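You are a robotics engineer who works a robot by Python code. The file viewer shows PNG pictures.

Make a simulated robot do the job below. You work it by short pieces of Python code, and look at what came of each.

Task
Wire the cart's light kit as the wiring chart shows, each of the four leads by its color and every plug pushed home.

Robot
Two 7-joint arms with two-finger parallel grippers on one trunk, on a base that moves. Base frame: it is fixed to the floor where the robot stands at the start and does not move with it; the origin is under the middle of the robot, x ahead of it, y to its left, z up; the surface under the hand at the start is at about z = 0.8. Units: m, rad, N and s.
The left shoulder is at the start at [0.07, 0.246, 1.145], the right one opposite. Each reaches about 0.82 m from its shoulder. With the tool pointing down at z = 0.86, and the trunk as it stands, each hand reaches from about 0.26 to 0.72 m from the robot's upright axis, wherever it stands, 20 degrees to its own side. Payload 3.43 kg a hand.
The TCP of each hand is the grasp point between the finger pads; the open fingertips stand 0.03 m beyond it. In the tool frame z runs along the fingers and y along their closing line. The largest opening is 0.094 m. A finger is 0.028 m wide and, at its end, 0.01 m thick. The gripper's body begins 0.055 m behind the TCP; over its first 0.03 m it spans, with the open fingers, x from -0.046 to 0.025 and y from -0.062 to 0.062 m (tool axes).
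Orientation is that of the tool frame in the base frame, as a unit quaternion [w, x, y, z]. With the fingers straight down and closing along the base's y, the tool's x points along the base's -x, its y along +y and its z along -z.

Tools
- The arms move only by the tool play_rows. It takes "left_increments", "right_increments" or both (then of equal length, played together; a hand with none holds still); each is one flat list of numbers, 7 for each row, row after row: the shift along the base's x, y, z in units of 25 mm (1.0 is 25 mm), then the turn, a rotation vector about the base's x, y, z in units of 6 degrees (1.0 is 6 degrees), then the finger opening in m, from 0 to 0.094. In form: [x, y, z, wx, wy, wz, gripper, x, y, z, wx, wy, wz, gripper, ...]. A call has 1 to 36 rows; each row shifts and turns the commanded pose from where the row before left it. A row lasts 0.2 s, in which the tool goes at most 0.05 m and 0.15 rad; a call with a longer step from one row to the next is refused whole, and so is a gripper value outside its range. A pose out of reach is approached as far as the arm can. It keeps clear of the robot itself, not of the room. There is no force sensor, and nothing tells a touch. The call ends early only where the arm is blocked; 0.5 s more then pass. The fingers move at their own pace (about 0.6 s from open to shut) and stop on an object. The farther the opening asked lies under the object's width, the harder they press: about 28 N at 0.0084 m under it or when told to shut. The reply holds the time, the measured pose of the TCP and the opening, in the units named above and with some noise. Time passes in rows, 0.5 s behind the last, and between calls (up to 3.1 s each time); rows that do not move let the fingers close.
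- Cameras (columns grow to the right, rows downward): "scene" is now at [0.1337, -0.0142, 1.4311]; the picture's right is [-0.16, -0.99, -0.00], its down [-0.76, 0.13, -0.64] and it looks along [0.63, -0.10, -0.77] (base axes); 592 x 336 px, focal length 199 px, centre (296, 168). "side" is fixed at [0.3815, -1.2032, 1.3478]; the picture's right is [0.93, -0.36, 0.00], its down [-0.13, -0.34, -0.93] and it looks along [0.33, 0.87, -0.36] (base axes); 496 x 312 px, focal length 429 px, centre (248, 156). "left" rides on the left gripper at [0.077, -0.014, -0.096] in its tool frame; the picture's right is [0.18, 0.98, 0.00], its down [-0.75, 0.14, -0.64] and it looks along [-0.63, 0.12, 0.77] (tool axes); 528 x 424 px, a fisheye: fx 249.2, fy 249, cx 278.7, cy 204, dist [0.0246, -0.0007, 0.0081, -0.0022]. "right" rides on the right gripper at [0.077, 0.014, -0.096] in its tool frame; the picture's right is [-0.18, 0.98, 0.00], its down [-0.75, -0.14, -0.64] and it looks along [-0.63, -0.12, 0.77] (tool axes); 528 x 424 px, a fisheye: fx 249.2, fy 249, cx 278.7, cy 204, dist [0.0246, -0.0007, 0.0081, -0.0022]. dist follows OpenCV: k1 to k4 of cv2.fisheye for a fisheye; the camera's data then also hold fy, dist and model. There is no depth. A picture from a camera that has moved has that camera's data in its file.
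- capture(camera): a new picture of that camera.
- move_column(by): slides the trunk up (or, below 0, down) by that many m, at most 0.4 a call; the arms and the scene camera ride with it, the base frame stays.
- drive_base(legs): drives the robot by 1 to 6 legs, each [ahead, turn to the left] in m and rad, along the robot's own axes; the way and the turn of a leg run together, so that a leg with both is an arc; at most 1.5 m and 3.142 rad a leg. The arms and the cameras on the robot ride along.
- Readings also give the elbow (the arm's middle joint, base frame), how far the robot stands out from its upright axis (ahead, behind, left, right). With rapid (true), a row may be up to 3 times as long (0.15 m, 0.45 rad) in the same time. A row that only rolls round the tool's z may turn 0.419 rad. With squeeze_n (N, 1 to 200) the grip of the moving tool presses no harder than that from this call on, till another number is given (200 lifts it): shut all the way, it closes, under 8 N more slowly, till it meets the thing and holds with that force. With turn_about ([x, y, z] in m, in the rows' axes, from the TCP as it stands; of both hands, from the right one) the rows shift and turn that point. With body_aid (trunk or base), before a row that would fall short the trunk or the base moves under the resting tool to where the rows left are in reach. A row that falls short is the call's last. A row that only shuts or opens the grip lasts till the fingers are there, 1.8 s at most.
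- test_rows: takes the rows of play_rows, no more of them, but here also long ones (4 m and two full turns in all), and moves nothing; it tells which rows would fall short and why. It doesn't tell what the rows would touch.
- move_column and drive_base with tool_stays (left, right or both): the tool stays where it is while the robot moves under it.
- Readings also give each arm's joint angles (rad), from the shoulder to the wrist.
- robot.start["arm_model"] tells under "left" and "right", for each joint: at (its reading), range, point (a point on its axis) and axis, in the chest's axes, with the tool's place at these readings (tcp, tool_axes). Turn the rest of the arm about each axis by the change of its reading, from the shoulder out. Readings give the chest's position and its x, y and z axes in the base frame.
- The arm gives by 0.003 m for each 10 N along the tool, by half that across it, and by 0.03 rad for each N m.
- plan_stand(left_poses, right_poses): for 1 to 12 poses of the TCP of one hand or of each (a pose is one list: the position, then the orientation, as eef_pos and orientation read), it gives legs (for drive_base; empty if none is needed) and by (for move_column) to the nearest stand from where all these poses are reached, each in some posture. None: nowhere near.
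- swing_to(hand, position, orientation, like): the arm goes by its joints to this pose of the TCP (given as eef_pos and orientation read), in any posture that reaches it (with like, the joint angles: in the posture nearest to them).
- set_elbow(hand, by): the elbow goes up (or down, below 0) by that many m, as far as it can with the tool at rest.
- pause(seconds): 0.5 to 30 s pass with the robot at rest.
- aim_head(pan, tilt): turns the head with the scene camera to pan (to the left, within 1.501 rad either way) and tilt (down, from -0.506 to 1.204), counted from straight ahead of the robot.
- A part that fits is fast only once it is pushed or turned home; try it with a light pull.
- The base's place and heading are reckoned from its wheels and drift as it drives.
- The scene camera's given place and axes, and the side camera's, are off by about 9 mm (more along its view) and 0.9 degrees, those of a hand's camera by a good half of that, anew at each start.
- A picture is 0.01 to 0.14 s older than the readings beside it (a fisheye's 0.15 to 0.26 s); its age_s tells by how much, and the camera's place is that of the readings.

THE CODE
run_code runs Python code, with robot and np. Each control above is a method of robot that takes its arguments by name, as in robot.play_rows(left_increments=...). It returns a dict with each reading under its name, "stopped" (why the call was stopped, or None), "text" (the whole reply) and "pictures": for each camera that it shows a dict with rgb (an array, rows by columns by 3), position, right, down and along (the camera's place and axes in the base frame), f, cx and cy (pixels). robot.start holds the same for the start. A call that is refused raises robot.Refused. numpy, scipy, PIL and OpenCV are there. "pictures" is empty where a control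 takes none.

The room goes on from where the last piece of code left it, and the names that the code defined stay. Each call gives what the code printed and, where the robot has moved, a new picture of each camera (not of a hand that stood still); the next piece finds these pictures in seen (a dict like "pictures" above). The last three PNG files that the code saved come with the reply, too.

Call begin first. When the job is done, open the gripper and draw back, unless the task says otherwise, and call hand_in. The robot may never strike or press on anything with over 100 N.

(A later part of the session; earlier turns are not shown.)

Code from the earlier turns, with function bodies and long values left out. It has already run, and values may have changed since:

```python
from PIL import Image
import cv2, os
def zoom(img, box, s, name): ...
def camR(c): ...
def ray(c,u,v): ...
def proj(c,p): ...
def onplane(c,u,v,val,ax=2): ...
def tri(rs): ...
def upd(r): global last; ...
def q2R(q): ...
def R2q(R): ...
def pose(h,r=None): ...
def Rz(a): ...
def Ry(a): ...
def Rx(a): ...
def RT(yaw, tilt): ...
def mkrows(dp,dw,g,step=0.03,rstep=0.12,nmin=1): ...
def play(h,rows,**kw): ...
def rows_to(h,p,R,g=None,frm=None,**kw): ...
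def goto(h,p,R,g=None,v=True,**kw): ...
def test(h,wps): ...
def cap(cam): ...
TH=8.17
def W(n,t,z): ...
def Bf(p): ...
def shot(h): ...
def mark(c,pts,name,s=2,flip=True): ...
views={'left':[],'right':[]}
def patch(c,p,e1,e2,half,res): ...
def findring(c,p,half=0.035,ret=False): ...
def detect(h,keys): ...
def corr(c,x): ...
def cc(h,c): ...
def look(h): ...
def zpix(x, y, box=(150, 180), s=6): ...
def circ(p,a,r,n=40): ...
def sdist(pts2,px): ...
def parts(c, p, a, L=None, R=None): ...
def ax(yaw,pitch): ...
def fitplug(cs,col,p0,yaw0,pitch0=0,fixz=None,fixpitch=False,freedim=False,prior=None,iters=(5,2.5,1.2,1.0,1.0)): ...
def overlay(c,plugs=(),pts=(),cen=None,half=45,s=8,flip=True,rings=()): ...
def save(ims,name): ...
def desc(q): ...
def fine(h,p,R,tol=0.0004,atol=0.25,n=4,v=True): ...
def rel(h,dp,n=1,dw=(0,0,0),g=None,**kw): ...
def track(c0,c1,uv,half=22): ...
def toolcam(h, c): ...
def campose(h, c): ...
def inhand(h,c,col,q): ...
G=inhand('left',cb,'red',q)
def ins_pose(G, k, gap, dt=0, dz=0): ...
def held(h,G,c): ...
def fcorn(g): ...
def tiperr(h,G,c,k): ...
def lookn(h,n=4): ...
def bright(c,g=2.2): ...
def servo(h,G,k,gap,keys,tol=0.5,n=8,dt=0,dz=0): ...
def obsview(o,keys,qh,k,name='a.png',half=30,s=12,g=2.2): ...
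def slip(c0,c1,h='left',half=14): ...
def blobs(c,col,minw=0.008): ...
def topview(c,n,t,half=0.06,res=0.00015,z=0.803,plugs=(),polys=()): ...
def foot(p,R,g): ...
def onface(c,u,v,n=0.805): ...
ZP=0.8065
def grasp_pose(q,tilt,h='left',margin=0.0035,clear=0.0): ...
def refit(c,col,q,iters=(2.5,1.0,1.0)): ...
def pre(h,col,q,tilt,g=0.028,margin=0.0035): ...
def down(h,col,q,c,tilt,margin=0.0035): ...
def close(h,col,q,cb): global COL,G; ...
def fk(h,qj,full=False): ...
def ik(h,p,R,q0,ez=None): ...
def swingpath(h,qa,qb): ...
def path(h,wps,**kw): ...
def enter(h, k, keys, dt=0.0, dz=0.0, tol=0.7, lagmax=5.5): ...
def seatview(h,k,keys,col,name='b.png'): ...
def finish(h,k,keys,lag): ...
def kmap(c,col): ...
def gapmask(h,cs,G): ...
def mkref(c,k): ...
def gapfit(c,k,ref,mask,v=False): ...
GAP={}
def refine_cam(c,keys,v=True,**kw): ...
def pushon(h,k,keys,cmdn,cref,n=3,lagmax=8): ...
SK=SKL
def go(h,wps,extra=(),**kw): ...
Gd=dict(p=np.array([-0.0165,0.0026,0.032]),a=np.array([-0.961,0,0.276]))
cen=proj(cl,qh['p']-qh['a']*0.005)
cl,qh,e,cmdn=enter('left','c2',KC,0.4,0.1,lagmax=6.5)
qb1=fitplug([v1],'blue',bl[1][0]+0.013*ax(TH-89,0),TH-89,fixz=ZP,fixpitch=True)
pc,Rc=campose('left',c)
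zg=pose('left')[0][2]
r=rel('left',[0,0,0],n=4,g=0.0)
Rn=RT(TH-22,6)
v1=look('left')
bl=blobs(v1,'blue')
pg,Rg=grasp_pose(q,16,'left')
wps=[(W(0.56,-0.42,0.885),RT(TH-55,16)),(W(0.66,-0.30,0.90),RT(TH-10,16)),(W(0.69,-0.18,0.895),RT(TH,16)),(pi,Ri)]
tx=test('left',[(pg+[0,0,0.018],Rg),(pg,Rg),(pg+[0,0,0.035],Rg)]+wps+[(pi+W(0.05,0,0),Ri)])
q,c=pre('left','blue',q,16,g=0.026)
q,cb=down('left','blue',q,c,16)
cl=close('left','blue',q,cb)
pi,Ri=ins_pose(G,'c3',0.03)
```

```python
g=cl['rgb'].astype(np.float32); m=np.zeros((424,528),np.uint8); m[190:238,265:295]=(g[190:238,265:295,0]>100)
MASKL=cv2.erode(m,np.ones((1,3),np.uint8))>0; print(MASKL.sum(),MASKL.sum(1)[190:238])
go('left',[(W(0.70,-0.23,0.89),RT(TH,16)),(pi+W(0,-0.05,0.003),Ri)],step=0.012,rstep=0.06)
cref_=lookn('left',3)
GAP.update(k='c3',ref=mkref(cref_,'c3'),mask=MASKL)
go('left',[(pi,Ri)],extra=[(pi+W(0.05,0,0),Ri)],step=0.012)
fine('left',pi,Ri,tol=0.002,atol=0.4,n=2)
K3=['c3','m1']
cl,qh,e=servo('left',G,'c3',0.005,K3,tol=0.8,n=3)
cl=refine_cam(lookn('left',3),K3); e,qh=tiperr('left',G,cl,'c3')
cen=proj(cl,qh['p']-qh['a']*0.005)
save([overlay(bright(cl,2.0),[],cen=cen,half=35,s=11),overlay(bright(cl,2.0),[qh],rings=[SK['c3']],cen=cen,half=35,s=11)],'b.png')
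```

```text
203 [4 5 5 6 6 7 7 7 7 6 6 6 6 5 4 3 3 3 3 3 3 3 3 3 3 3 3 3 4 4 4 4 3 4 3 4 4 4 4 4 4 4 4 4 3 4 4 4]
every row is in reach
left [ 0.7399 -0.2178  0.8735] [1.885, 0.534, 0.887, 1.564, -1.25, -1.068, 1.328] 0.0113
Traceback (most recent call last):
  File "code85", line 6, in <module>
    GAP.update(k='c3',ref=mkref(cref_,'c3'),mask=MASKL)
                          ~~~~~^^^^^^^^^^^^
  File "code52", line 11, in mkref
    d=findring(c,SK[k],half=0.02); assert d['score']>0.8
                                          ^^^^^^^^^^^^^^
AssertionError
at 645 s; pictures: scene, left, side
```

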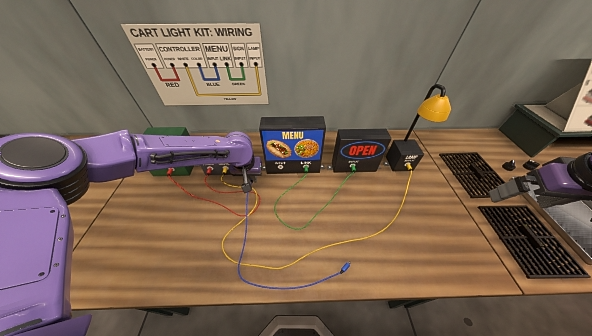

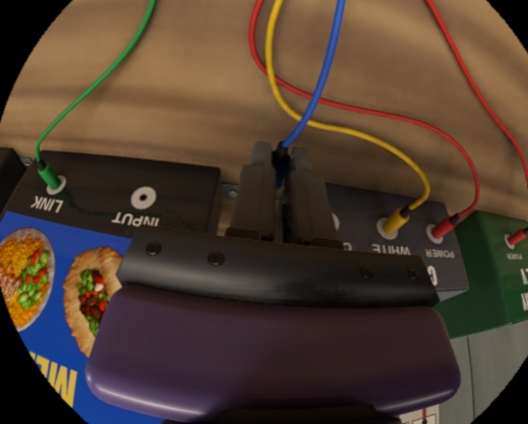

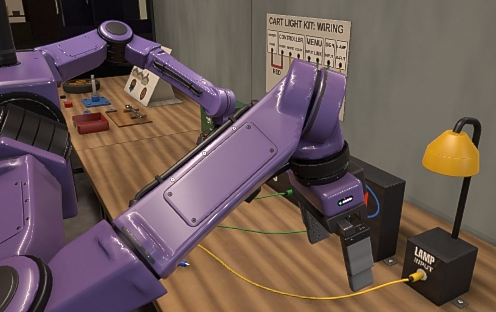

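```python
GAP.update(k='c3',ref=mkref(cc('left',views['left'][7]),'c3'),mask=MASKL)
go('left',[(pi,Ri)],extra=[(pi+W(0.05,0,0),Ri)],step=0.012)
fine('left',pi,Ri,tol=0.002,atol=0.4,n=2)
K3=['c3','m1']
cl,qh,e=servo('left',G,'c3',0.005,K3,tol=0.8,n=3)
cl=refine_cam(lookn('left',3),K3); e,qh=tiperr('left',G,cl,'c3')
cen=proj(cl,qh['p']-qh['a']*0.005)
save([overlay(bright(cl,2.0),[],cen=cen,half=35,s=11),overlay(bright(cl,2.0),[qh],rings=[SK['c3']],cen=cen,half=35,s=11)],'b.png')
```

```text
every row is in reach
left [ 0.7418 -0.1689  0.8695] [1.88, 0.66, 0.878, 1.587, -1.281, -1.056, 1.234] 0.0113
left fine 1 at [ 0.7403 -0.168   0.8722] err mm [-0.5397 -0.415   1.0715] deg [0.0917 0.1012 0.074 ]
[gap -0.5 -0.5 q0.09]  tip - socket (n,t,z) mm [-30.4623  -1.495   -0.5786] yaw -0.0 pitch -0.1
[gap 0.2 -0.1 q0.15]  tip - socket (n,t,z) mm [-5.8375  0.1354  0.1099] yaw -0.0 pitch 0.2
  cam fix ['m1'] [-0.2495 -0.4077  0.2048] [ 0.003  -0.0269 -0.0016] res px [-0.01 -0.  ]
  gapfit [ 0.0332 -0.0859] rel rms 0.16624688997441686 164
[gap 0.0 -0.1 q0.17]  tip - socket (n,t,z) mm [-5.7502  0.231   0.1699] yaw -0.0 pitch 0.2
at 651 s; pictures: scene, left, side, b.png
```

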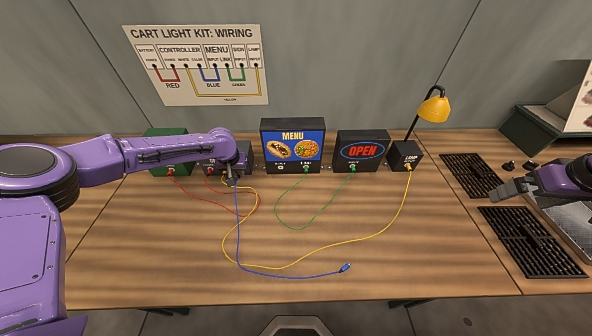

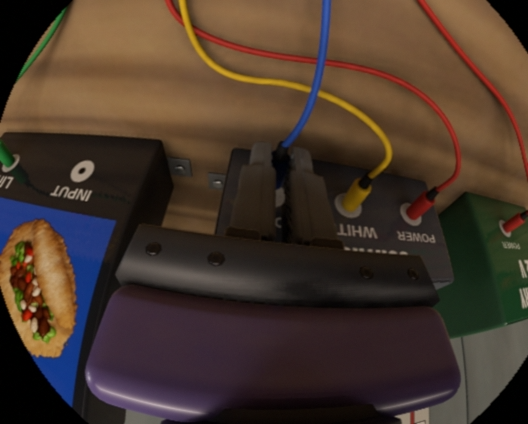

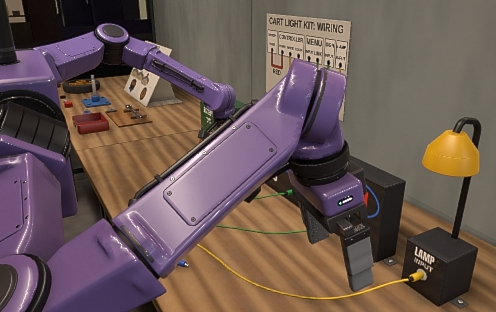

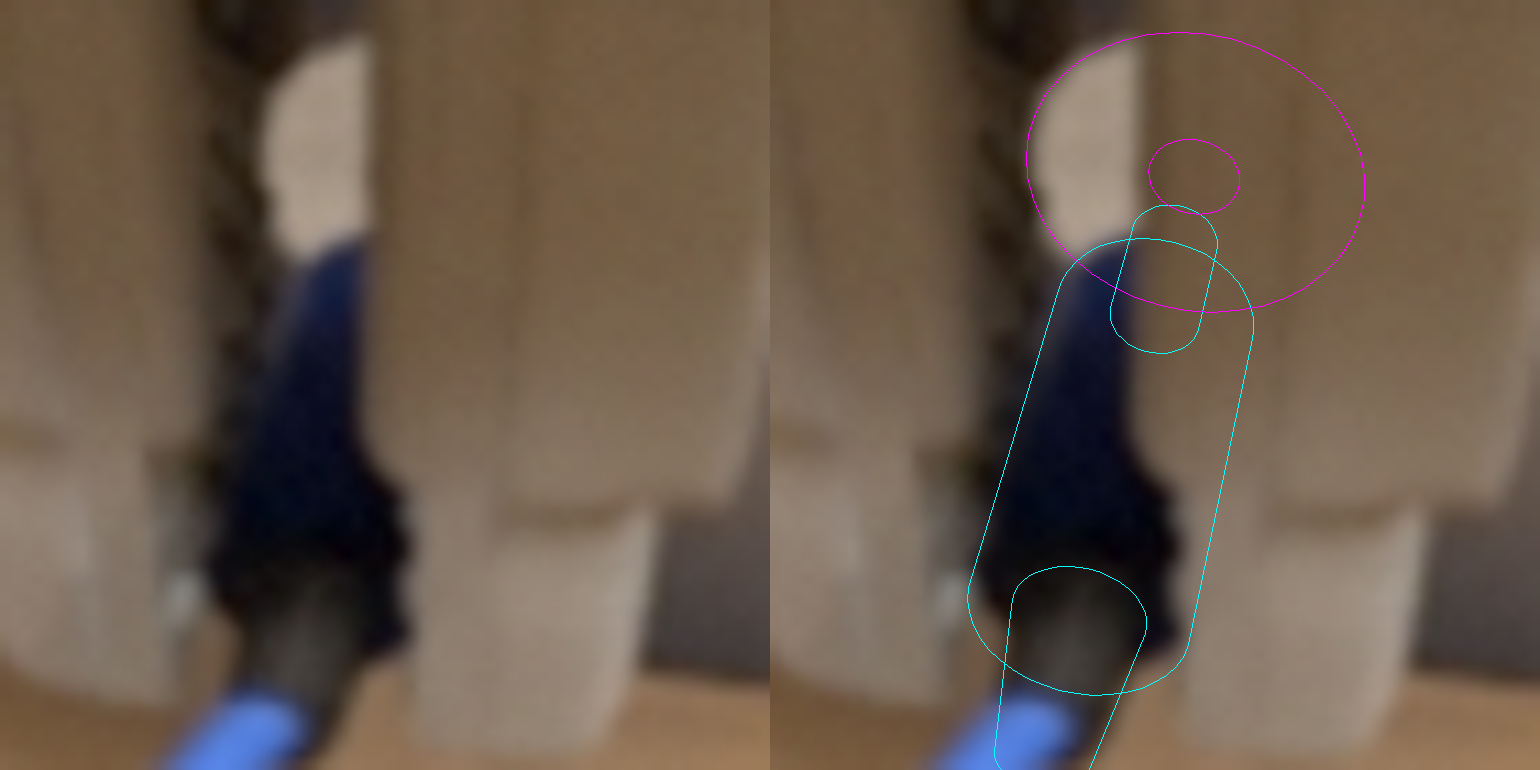

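```python
cl,qh,e,cmdn=enter('left','c3',K3,0.4,0.0,lagmax=6.8)
save([overlay(bright(cl,2.2),[qh],rings=[SK['c3']],half=32,s=12)],'b.png')
```

```text
[gap 0.0 -0.1 q0.16]  tip - socket (n,t,z) mm [-5.7658  0.2592  0.1542] yaw -0.0 pitch 0.2
[gap 0.0 0.2 q0.15]  tip - socket (n,t,z) mm [-2.4609  0.5854  0.1061] yaw 0.1 pitch 0.2
[gap 0.5 0.2 q0.16]cmd -0.5 slip [ 0.16 -0.3 ]   tip - socket (n,t,z) mm [-1.2956  0.4519  0.2639] yaw -0.0 pitch 0.2
[gap -0.9 -0.4 q0.16]cmd 1.5 slip [ 0.25 -0.47]   tip - socket (n,t,z) mm [ 1.0327  0.3272 -0.4458] yaw 0.1 pitch 0.1
[gap 0.2 -0.2 q0.17]cmd 3.5 slip [ 0.28 -0.56]   tip - socket (n,t,z) mm [0.8489 0.2279 0.363 ] yaw 0.0 pitch -0.1
[gap -0.4 0.2 q0.18]cmd 5.5 slip [ 0.3 -0.6]   tip - socket (n,t,z) mm [ 2.4828  0.2535 -0.1323] yaw -0.0 pitch -0.2
[gap 0.2 -0.5 q0.20]cmd 7.5 slip [ 0.27 -0.48]   tip - socket (n,t,z) mm [2.5773 0.1333 0.3668] yaw 0.2 pitch -0.3
[gap 0.0 0.2 q0.25]cmd 9.5 slip [ 0.32 -0.48]   tip - socket (n,t,z) mm [6.2016 0.1583 0.1712] yaw 0.1 pitch -0.5
[gap -0.0 -0.2 q0.28]cmd 11.5 slip [ 0.27 -0.55]   tip - socket (n,t,z) mm [7.3043 0.1733 0.1671] yaw -0.0 pitch -0.6
[gap 0.4 -0.4 q0.29]cmd 13.5 slip [ 0.43 -0.81]   tip - socket (n,t,z) mm [6.8281 0.1313 0.6184] yaw 0.2 pitch -0.8
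[gap -0.6 -0.5 q0.29]cmd 15.5 slip [ 0.43 -0.89]   tip - socket (n,t,z) mm [ 7.77    0.237  -0.0583] yaw 0.2 pitch -1.0
at 662 s; pictures: scene, left, side, b.png
```

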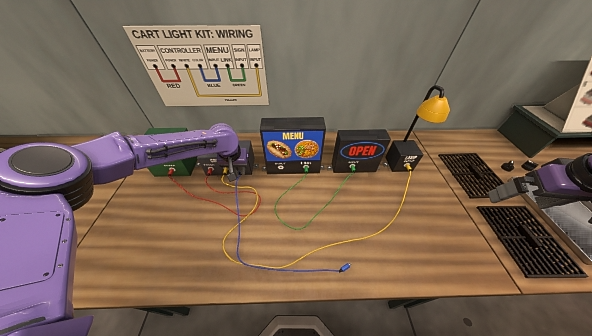

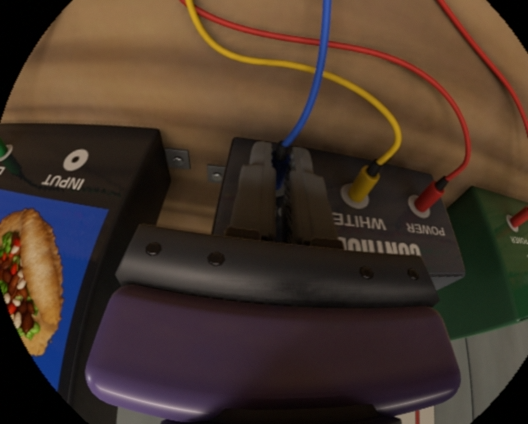

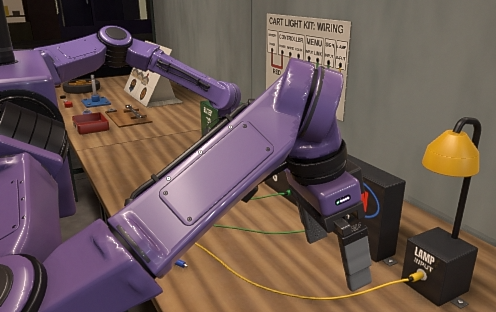

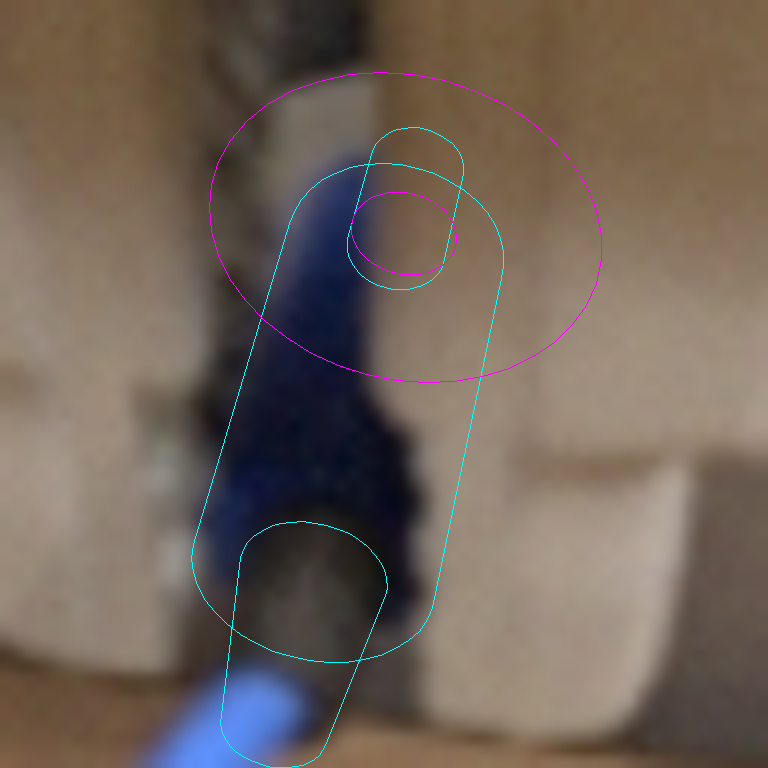

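```python
c=finish('left','c3',K3,cmdn-7.4)
GAP.clear()
rel('left',W(-0.07,0,0.05),n=4)
go('left',[(W(0.58,-0.35,0.95),RT(TH-30,14)),(W(0.44,-0.50,0.88),RT(TH-45,14))])
v1=look('left'); bl=blobs(v1,'blue')
```

```text
gap 0.0115
[gap 0.4 0.1 q0.31]  tip - socket (n,t,z) mm [ 4.4041 -0.175  -2.641 ] yaw 0.5 pitch 0.3
[gap 0.0 -0.2 q0.30]0.003 [-0.1 -0.2]  tip - socket (n,t,z) mm [ 4.7221 -0.1447 -2.8032] yaw 0.5 pitch 0.1
[gap 0.3 -0.1 q0.31]0.003 [0.16 0.04]  tip - socket (n,t,z) mm [ 4.8417 -0.1215 -2.871 ] yaw 0.3 pitch -0.4
[gap -0.1 -0.2 q0.32]-0.006 [0.09 0.18]  tip - socket (n,t,z) mm [ 5.1212 -0.0978 -2.9903] yaw 0.4 pitch 0.2
[gap -0.4 -0.3 q0.29]-0.0015 [0.21 0.15]  tip - socket (n,t,z) mm [ 5.4323 -0.0829 -3.1466] yaw 0.4 pitch 0.5
[gap -0.4 -0.3 q0.29]0.0015 [0.24 0.01]  tip - socket (n,t,z) mm [ 5.4098 -0.0674 -3.1578] yaw 0.4 pitch 0.4
[gap 0.0 -0.5 q0.31]0.002 [ 0.2  -0.07]  tip - socket (n,t,z) mm [ 4.889  -0.0995 -2.8572] yaw 0.4 pitch 0.2
[gap 0.1 -0.4 q0.30]-0.002 [ 0.24 -0.06]  tip - socket (n,t,z) mm [ 4.8606 -0.1128 -2.8433] yaw 0.5 pitch 0.3
  cam fix ['m1'] [-0.1265 -0.2466  0.1267] [ 0.002  -0.0164 -0.0025] res px [-0. -0.]
  gapfit [0.4349 0.1448] rel rms 0.30663642609341535 70
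[gap 0.4 0.1 q0.31]every row is in reach
left [ 0.4393 -0.5005  0.8806] [1.951, -0.117, 1.133, 1.951, -1.342, -1.084, 1.62] 0.0334
  blob blue [ 0.448  -0.517   0.8065] dir -61.7 99
at 684 s; pictures: scene, left, side, b.png
```

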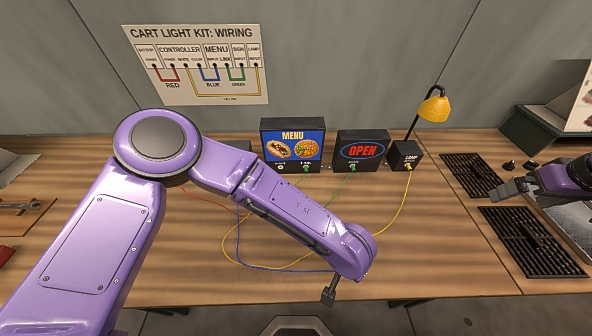

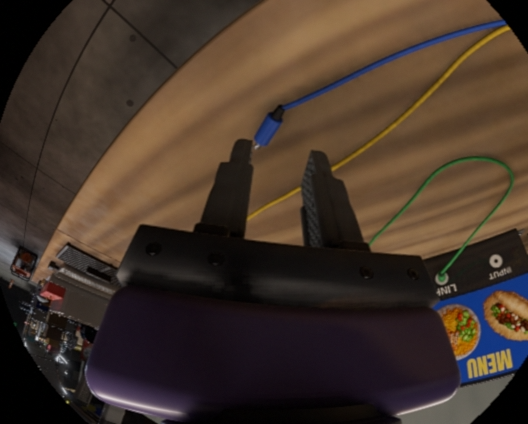

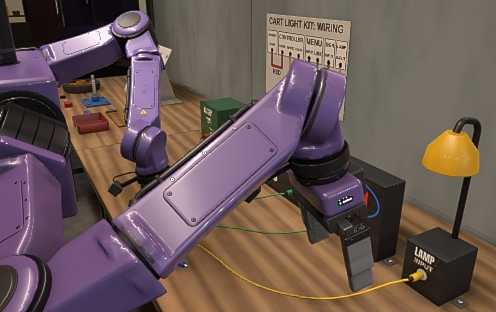

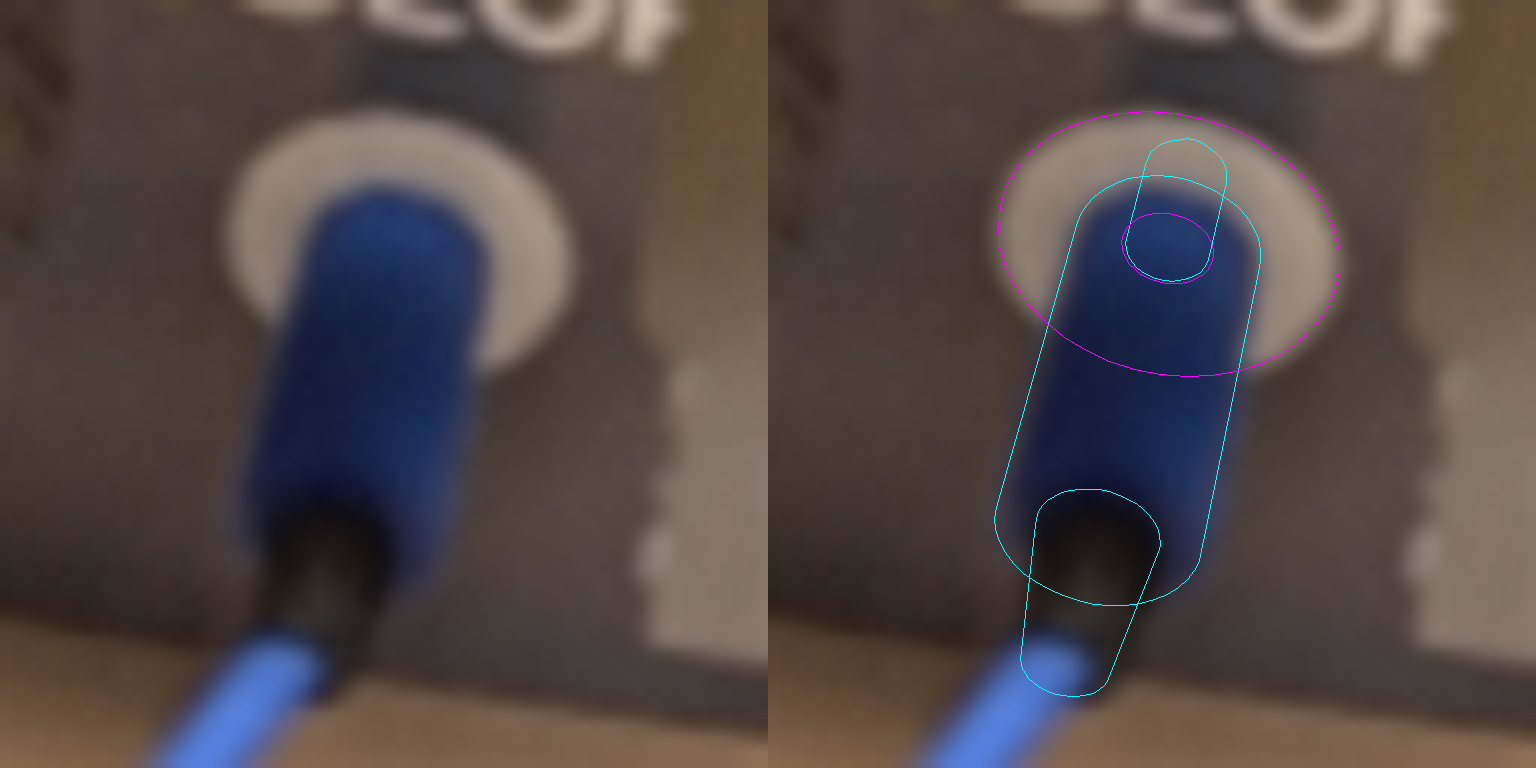

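```python
q=fitplug([v1],'blue',bl[0][0]+0.013*ax(TH-60,0),TH-60,fixz=ZP,fixpitch=True); print(desc(q))
pg,Rg=grasp_pose(q,20.5,'left')
Gd2=dict(p=np.array([-0.0159,0.0026,0.0338]),a=np.array([-0.937,0,0.35]))
pi,Ri=ins_pose(Gd2,'m1',0.03)
wps=[(W(0.55,-0.45,0.89),RT(TH-35,20)),(W(0.67,-0.34,0.89),RT(TH,20)),(pi,Ri)]
tx=test('left',[(pg+[0,0,0.018],Rg),(pg,Rg),(pg+[0,0,0.035],Rg)]+wps+[(pi+W(0.05,0,0),Ri)]); print(tx); assert tx.startswith('every')
q,c=pre('left','blue',q,20.5,g=0.028,margin=0.003)
q,cb=down('left','blue',q,c,20.5,margin=0.003)
cl=close('left','blue',q,cb)
```

```text
p [ 0.4526 -0.5257  0.8065] yaw -62.5 pitch -0.0 L 25.99 R 6.09 rms 1.49
every row is in reach
left fine 1 at [ 0.4372 -0.503   0.8491] err mm [-0.8168  0.2895 -1.7031] deg [-0.1272  0.2435  0.0721]
p [ 0.4516 -0.5242  0.8065] yaw -62.0 pitch -0.0 L 26.00 R 6.07 rms 2.23
  grasp err (along,side,z) [ 1.215  -0.0279 -2.8606] p [ 0.4518 -0.5272  0.8065] yaw -62.2 pitch -0.0 L 26.00 R 6.08 rms 1.98
  grasp err (along,side,z) [-1.0403  0.4435  0.8344] p [ 0.4518 -0.5258  0.8065] yaw -62.4 pitch -0.0 L 26.00 R 6.07 rms 2.17
  grasp err (along,side,z) [ 0.2233  0.0334 -0.4266] p [ 0.4509 -0.5254  0.8065] yaw -62.2 pitch -0.0 L 26.00 R 6.07 rms 2.04
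gap 0.0116
in tool [-15.8862   2.4838  34.4028] [-0.9378 -0.0001  0.3473]
gap 0.0116
at 695 s; pictures: scene, left, side, a.png, b.png
```

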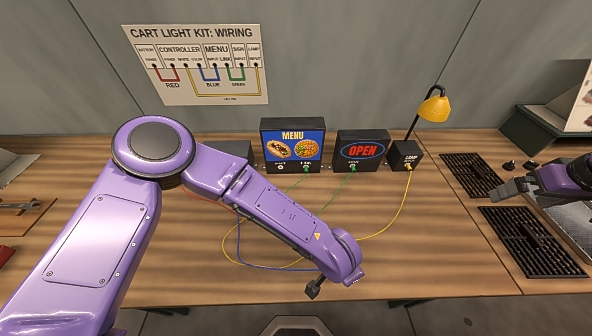

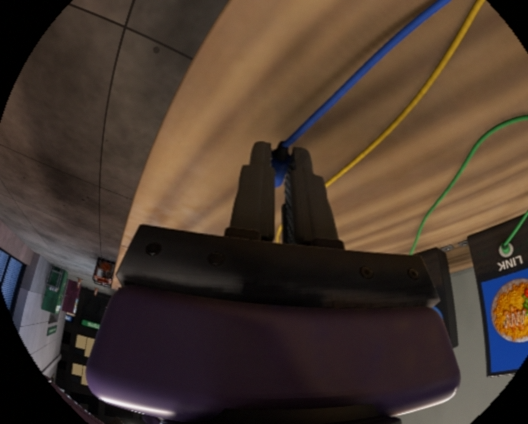

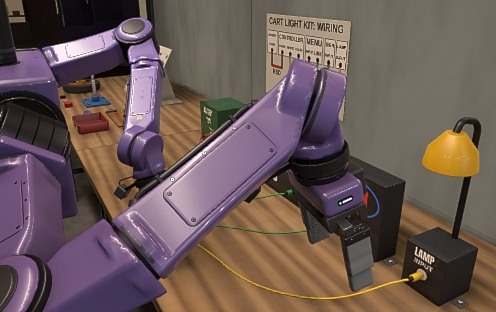

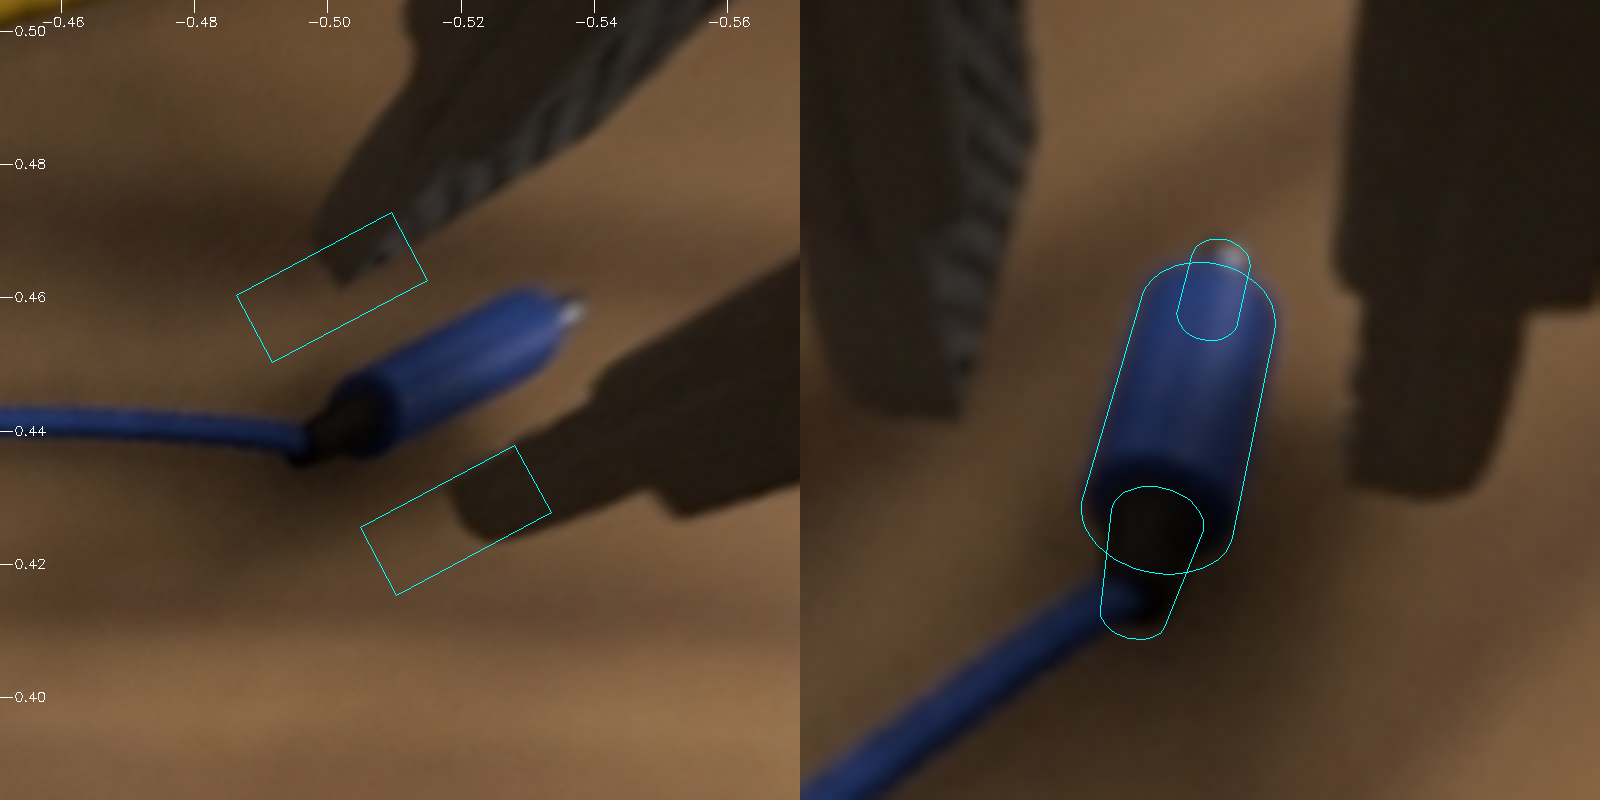

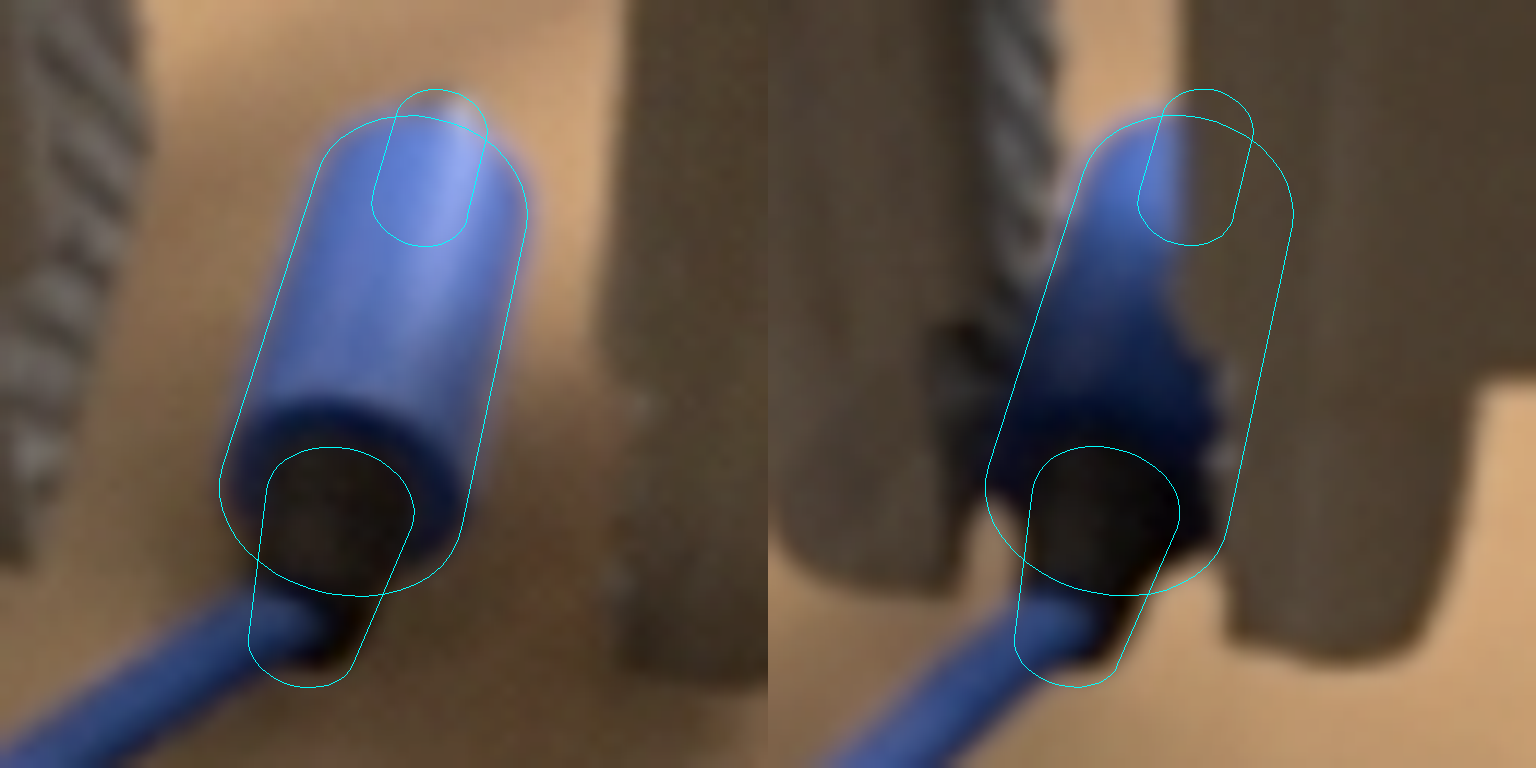

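```python
G['p']=G['p']+G['a']*0.001
pi,Ri=ins_pose(G,'m1',0.03)
go('left',wps[:2]+[(pi,Ri)],extra=[(pi+W(0.05,0,0),Ri)],step=0.015,rstep=0.06)
fine('left',pi,Ri,tol=0.002,atol=0.4,n=2)
GAP.update(k='m1',ref=mkref(cc('left',views['left'][10]),'m1'),mask=MASKL)
K1=['m1']
cl,qh,e=servo('left',G,'m1',0.005,K1,tol=0.8,n=3)
cl=refine_cam(lookn('left',3),K1); e,qh=tiperr('left',G,cl,'m1')
cen=proj(cl,qh['p']-qh['a']*0.005)
save([overlay(bright(cl,2.0),[],cen=cen,half=35,s=11),overlay(bright(cl,2.0),[qh],rings=[SK['m1']],cen=cen,half=35,s=11)],'b.png')
```

```text
every row is in reach
left [ 0.7385 -0.3228  0.8705] [1.864, 0.257, 0.901, 1.471, -1.29, -1.04, 1.548] 0.0116
left fine 0 at [ 0.7385 -0.3228  0.8705] err mm [ 0.8622  0.2722 -0.9455] deg [-0.3344  0.0865  0.1598]
[gap 0.1 -0.0 q0.11]  tip - socket (n,t,z) mm [-29.5879  -1.0925  -0.7187] yaw 0.1 pitch 0.0
[gap 0.7 1.5 q0.19]  tip - socket (n,t,z) mm [-4.5383  0.5813 -0.8184] yaw 0.1 pitch 0.0
[gap -0.0 1.1 q0.19]  tip - socket (n,t,z) mm [-4.1373 -0.474   0.1599] yaw 0.1 pitch 0.1
  cam fix [] [0. 0. 0.] [0. 0. 0.] res px []
  gapfit [0.0187 1.136 ] rel rms 0.19414732803485882 145
[gap 0.0 1.1 q0.19]  tip - socket (n,t,z) mm [-4.1381 -0.5085  0.1222] yaw 0.1 pitch 0.1
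at 705 s; pictures: scene, left, side, b.png
```

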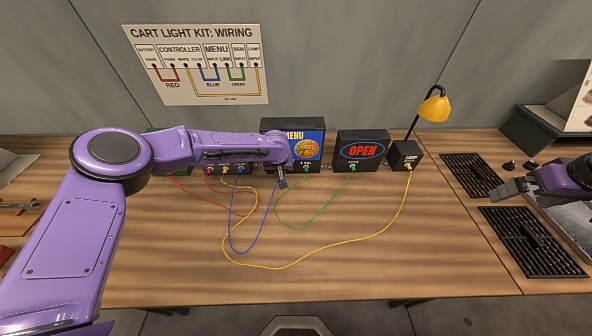

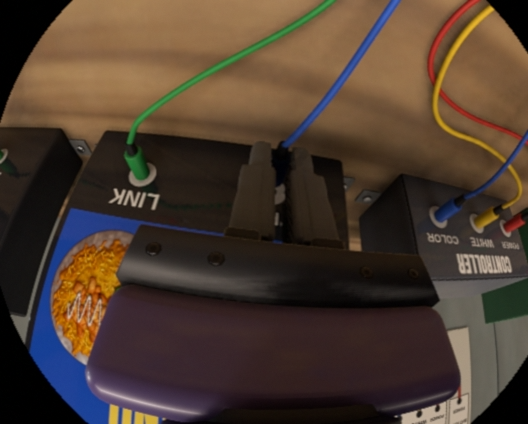

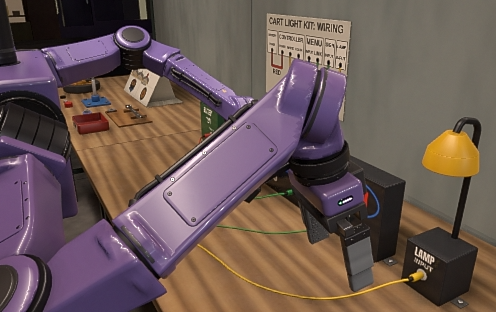

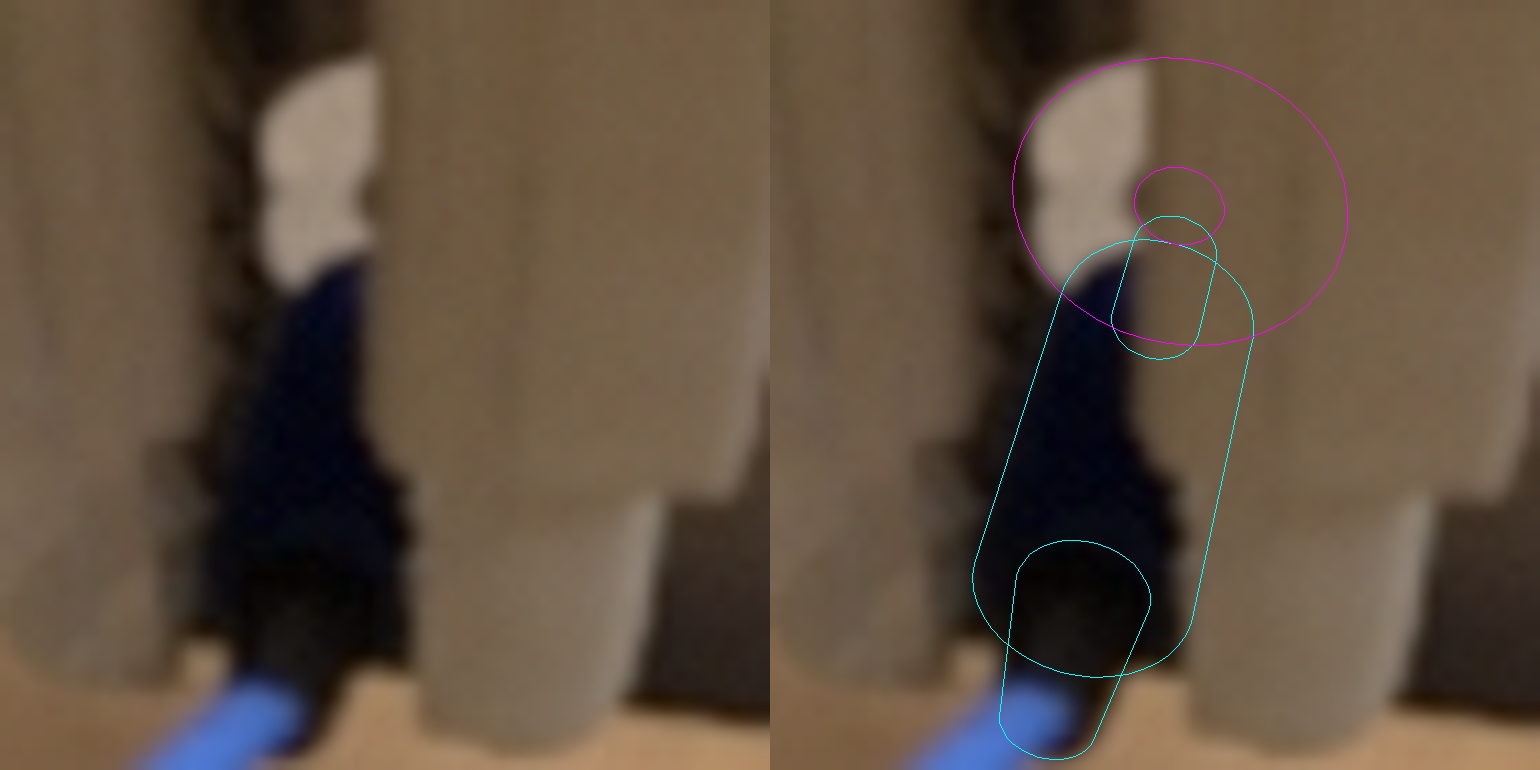

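```python
cl,qh,e,cmdn=enter('left','m1',K1,0.3,0.3,lagmax=7)
save([overlay(bright(cl,2.2),[qh],rings=[SK['m1']],half=32,s=12)],'b.png')
```

```text
[gap 0.0 1.1 q0.20]  tip - socket (n,t,z) mm [-4.1373 -0.5005  0.1333] yaw 0.1 pitch 0.1
[gap 0.8 0.7 q0.20]  tip - socket (n,t,z) mm [-2.6486  0.2176  0.0919] yaw 0.1 pitch 0.0
[gap 1.5 1.1 q0.19]cmd -0.6 slip [-0.08 -0.07]   tip - socket (n,t,z) mm [-0.9359  0.1088 -0.3106] yaw 0.2 pitch 0.1
[gap 2.3 0.3 q0.17]cmd 1.4 slip [-0.06 -0.02]   tip - socket (n,t,z) mm [ 0.6803 -0.1667  0.5035] yaw 0.1 pitch 0.1
[gap 0.4 1.0 q0.18]cmd 3.4 slip [-0.07  0.27]   tip - socket (n,t,z) mm [ 2.3496  0.4259 -0.2247] yaw 0.1 pitch 0.0
[gap 0.9 1.4 q0.14]cmd 5.4 slip [-0.12  0.35]   tip - socket (n,t,z) mm [ 3.4838  0.4314 -0.1327] yaw 0.3 pitch -0.0
[gap 1.0 1.3 q0.14]cmd 7.4 slip [0.   0.36]   tip - socket (n,t,z) mm [3.8785 0.3108 0.1357] yaw 0.1 pitch -0.1
[gap 1.7 1.1 q0.17]cmd 9.4 slip [-0.12  0.56]   tip - socket (n,t,z) mm [5.1804 0.1427 0.0969] yaw 0.1 pitch -0.2
[gap 1.2 1.0 q0.16]cmd 11.4 slip [0.02 0.6 ]   tip - socket (n,t,z) mm [ 6.902   0.0817 -0.2163] yaw -0.0 pitch -0.6
[gap 1.5 1.3 q0.16]cmd 13.4 slip [0.3  0.54]   tip - socket (n,t,z) mm [ 8.4371 -0.026  -0.09  ] yaw 0.0 pitch -0.4
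[gap 1.2 0.7 q0.23]cmd 15.4 slip [-0.1   0.15]   tip - socket (n,t,z) mm [ 9.9179 -0.243   0.2   ] yaw -0.0 pitch -0.5
[gap 0.5 1.7 q0.26]cmd 17.4 slip [-0.09  0.11]   tip - socket (n,t,z) mm [10.9854 -0.2121 -0.3527] yaw -0.0 pitch -0.6
[gap 0.4 2.1 q0.25]cmd 19.4 slip [-0.27  0.09]   tip - socket (n,t,z) mm [11.204  -0.22   -0.4929] yaw -0.1 pitch -0.9
at 719 s; pictures: scene, left, side, b.png
```

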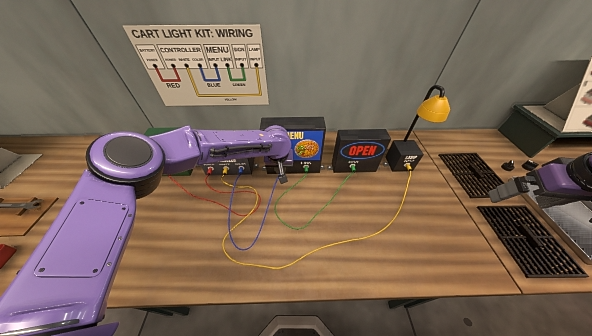

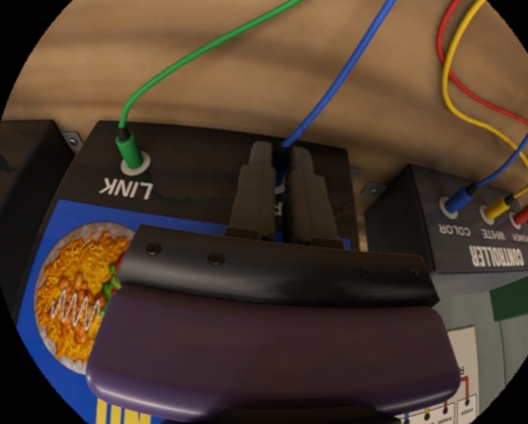

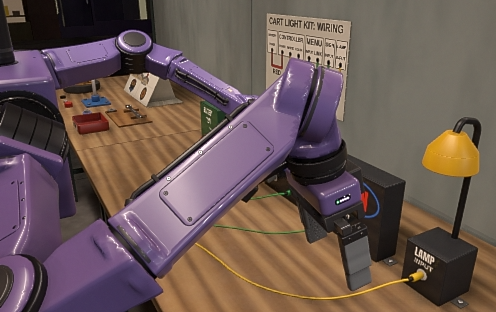

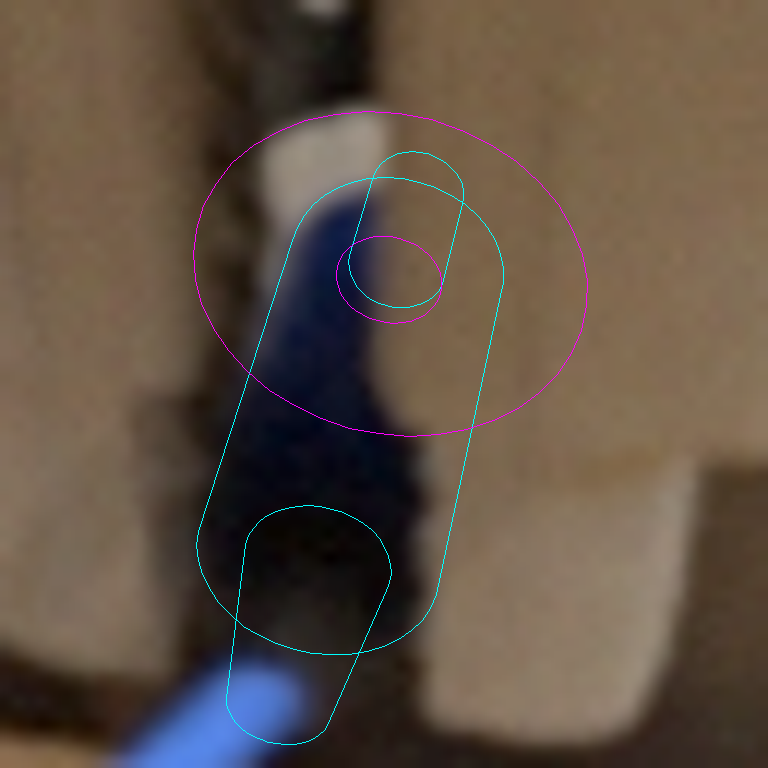

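```python
c=finish('left','m1',K1,cmdn-11.1)
GAP.clear()
```

```text
gap 0.0119
[gap 1.8 1.0 q0.25]  tip - socket (n,t,z) mm [ 5.9509 -0.6276 -1.9844] yaw 0.1 pitch 0.3
[gap 1.8 1.4 q0.24]0.003 [ 0.42 -0.14]  tip - socket (n,t,z) mm [ 7.6247 -0.294  -2.9172] yaw 0.1 pitch -0.2
[gap -0.6 0.8 q0.23]0.003 [ 0.35 -0.47]  tip - socket (n,t,z) mm [ 6.9634 -0.3264 -2.4637] yaw 0.1 pitch -0.4
[gap 0.8 1.1 q0.23]-0.006 [ 0.48 -0.12]  tip - socket (n,t,z) mm [ 7.0706 -0.3039 -2.4921] yaw 0.2 pitch 0.2
[gap 0.6 0.5 q0.23]-0.0015 [ 0.31 -0.06]  tip - socket (n,t,z) mm [ 7.408  -0.2049 -2.6863] yaw 0.0 pitch 0.3
[gap 1.4 0.8 q0.22]0.0015 [ 0.22 -0.2 ]  tip - socket (n,t,z) mm [ 7.1562 -0.2246 -2.5771] yaw 0.0 pitch 0.1
[gap 0.3 0.9 q0.23]0.002 [ 0.8  -0.12]  tip - socket (n,t,z) mm [ 6.6589 -0.2989 -2.2798] yaw 0.1 pitch -0.1
[gap 1.4 0.4 q0.23]-0.002 [0.55 0.16]  tip - socket (n,t,z) mm [ 6.6725 -0.3022 -2.2662] yaw 0.1 pitch 0.1
  cam fix [] [0. 0. 0.] [0. 0. 0.] res px []
  gapfit [1.6189 1.919 ] rel rms 0.152062569697879 26
[gap 1.6 1.9 q0.15]
at 735 s; pictures: scene, left, side, b.png
```

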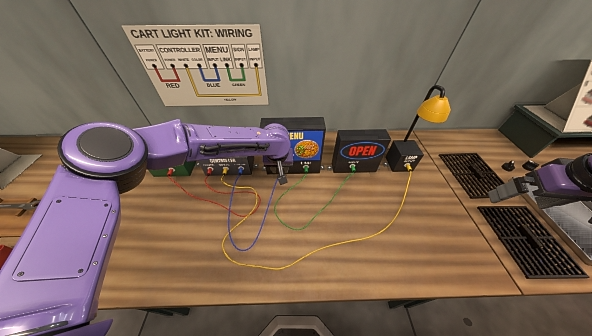

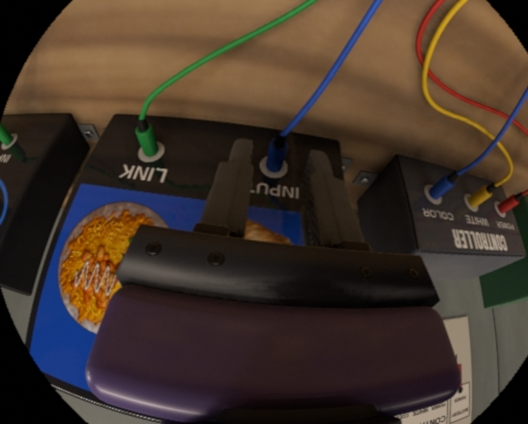

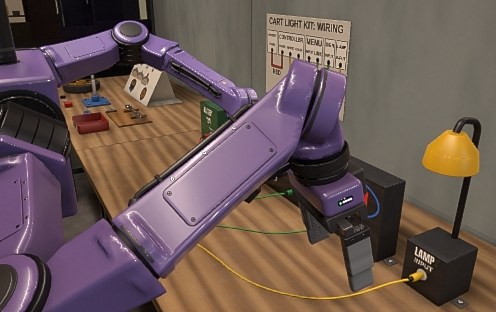

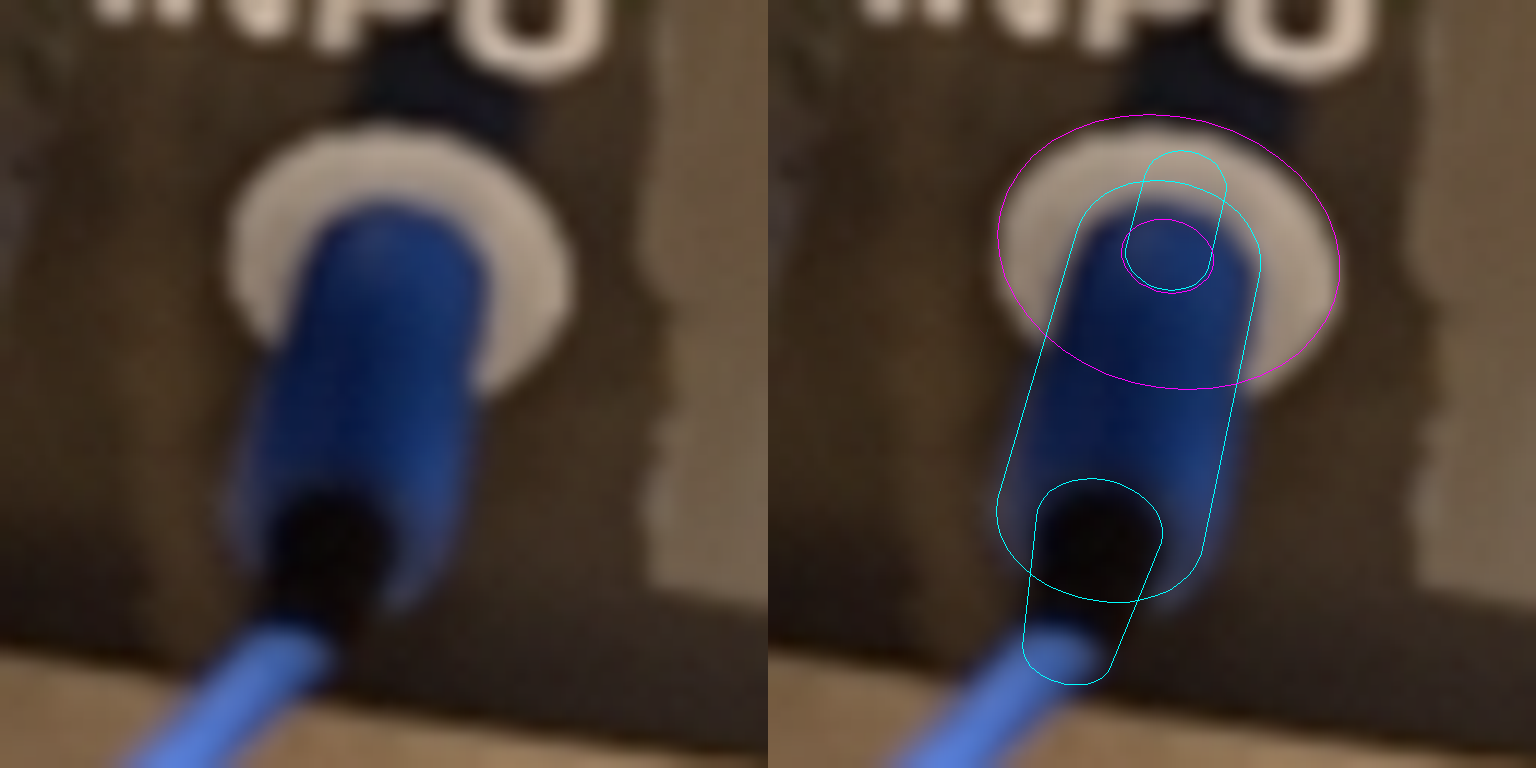

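```python
rel('left',W(-0.08,0,0.05),n=4)
rel('left',[0,0,0],n=3,g=0.094)
chk={}
go('left',[(W(0.67,-0.27,0.93),RT(TH-50,25))]); chk['m']=lookn('left',3)
go('left',[(W(0.67,0.0,0.93),RT(TH-50,25))]); chk['c']=lookn('left',3)
go('left',[(W(0.67,0.17,0.93),RT(TH-50,25))]); chk['b']=lookn('left',3)
go('left',[(W(0.62,0.05,1.05),RT(TH-15,35)),(W(0.72,-0.10,1.22),RT(TH,65))]); ch=lookn('left',3)
zoom(ch['rgb'][::-1,::-1],(100,150,430,380),4,'a.png')
def tile(c,k):
    return overlay(bright(c,1.5),cen=proj(c,SK[k]-W(0.012,0,0)),half=28,s=7)
Image.fromarray(np.vstack([np.hstack([tile(chk['b'],'bat'),tile(chk['c'],'c1'),tile(chk['c'],'c2')]),np.hstack([tile(chk['c'],'c3'),tile(chk['m'],'m1'),tile(chk['m'],'m2')])])).save('b.png')
```

```text
every row is in reach
left [ 0.6701 -0.2714  0.9305] [1.932, 0.778, 1.035, 1.909, -1.272, -0.941, 0.499] 0.0939
every row is in reach
left [0.6673 0.0022 0.9289] [1.983, 1.414, 0.993, 1.777, -0.976, -1.194, -0.257] 0.0939
every row is in reach
left [0.6735 0.1683 0.9308] [1.963, 1.415, 0.99, 1.272, -0.656, -1.41, -0.714] 0.0939
every row is in reach
left [ 0.7178 -0.1009  1.2187] [2.196, 1.246, 1.375, 2.107, -1.749, -1.328, 1.405] 0.0939
at 750 s; pictures: scene, left, side, a.png, b.png
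```

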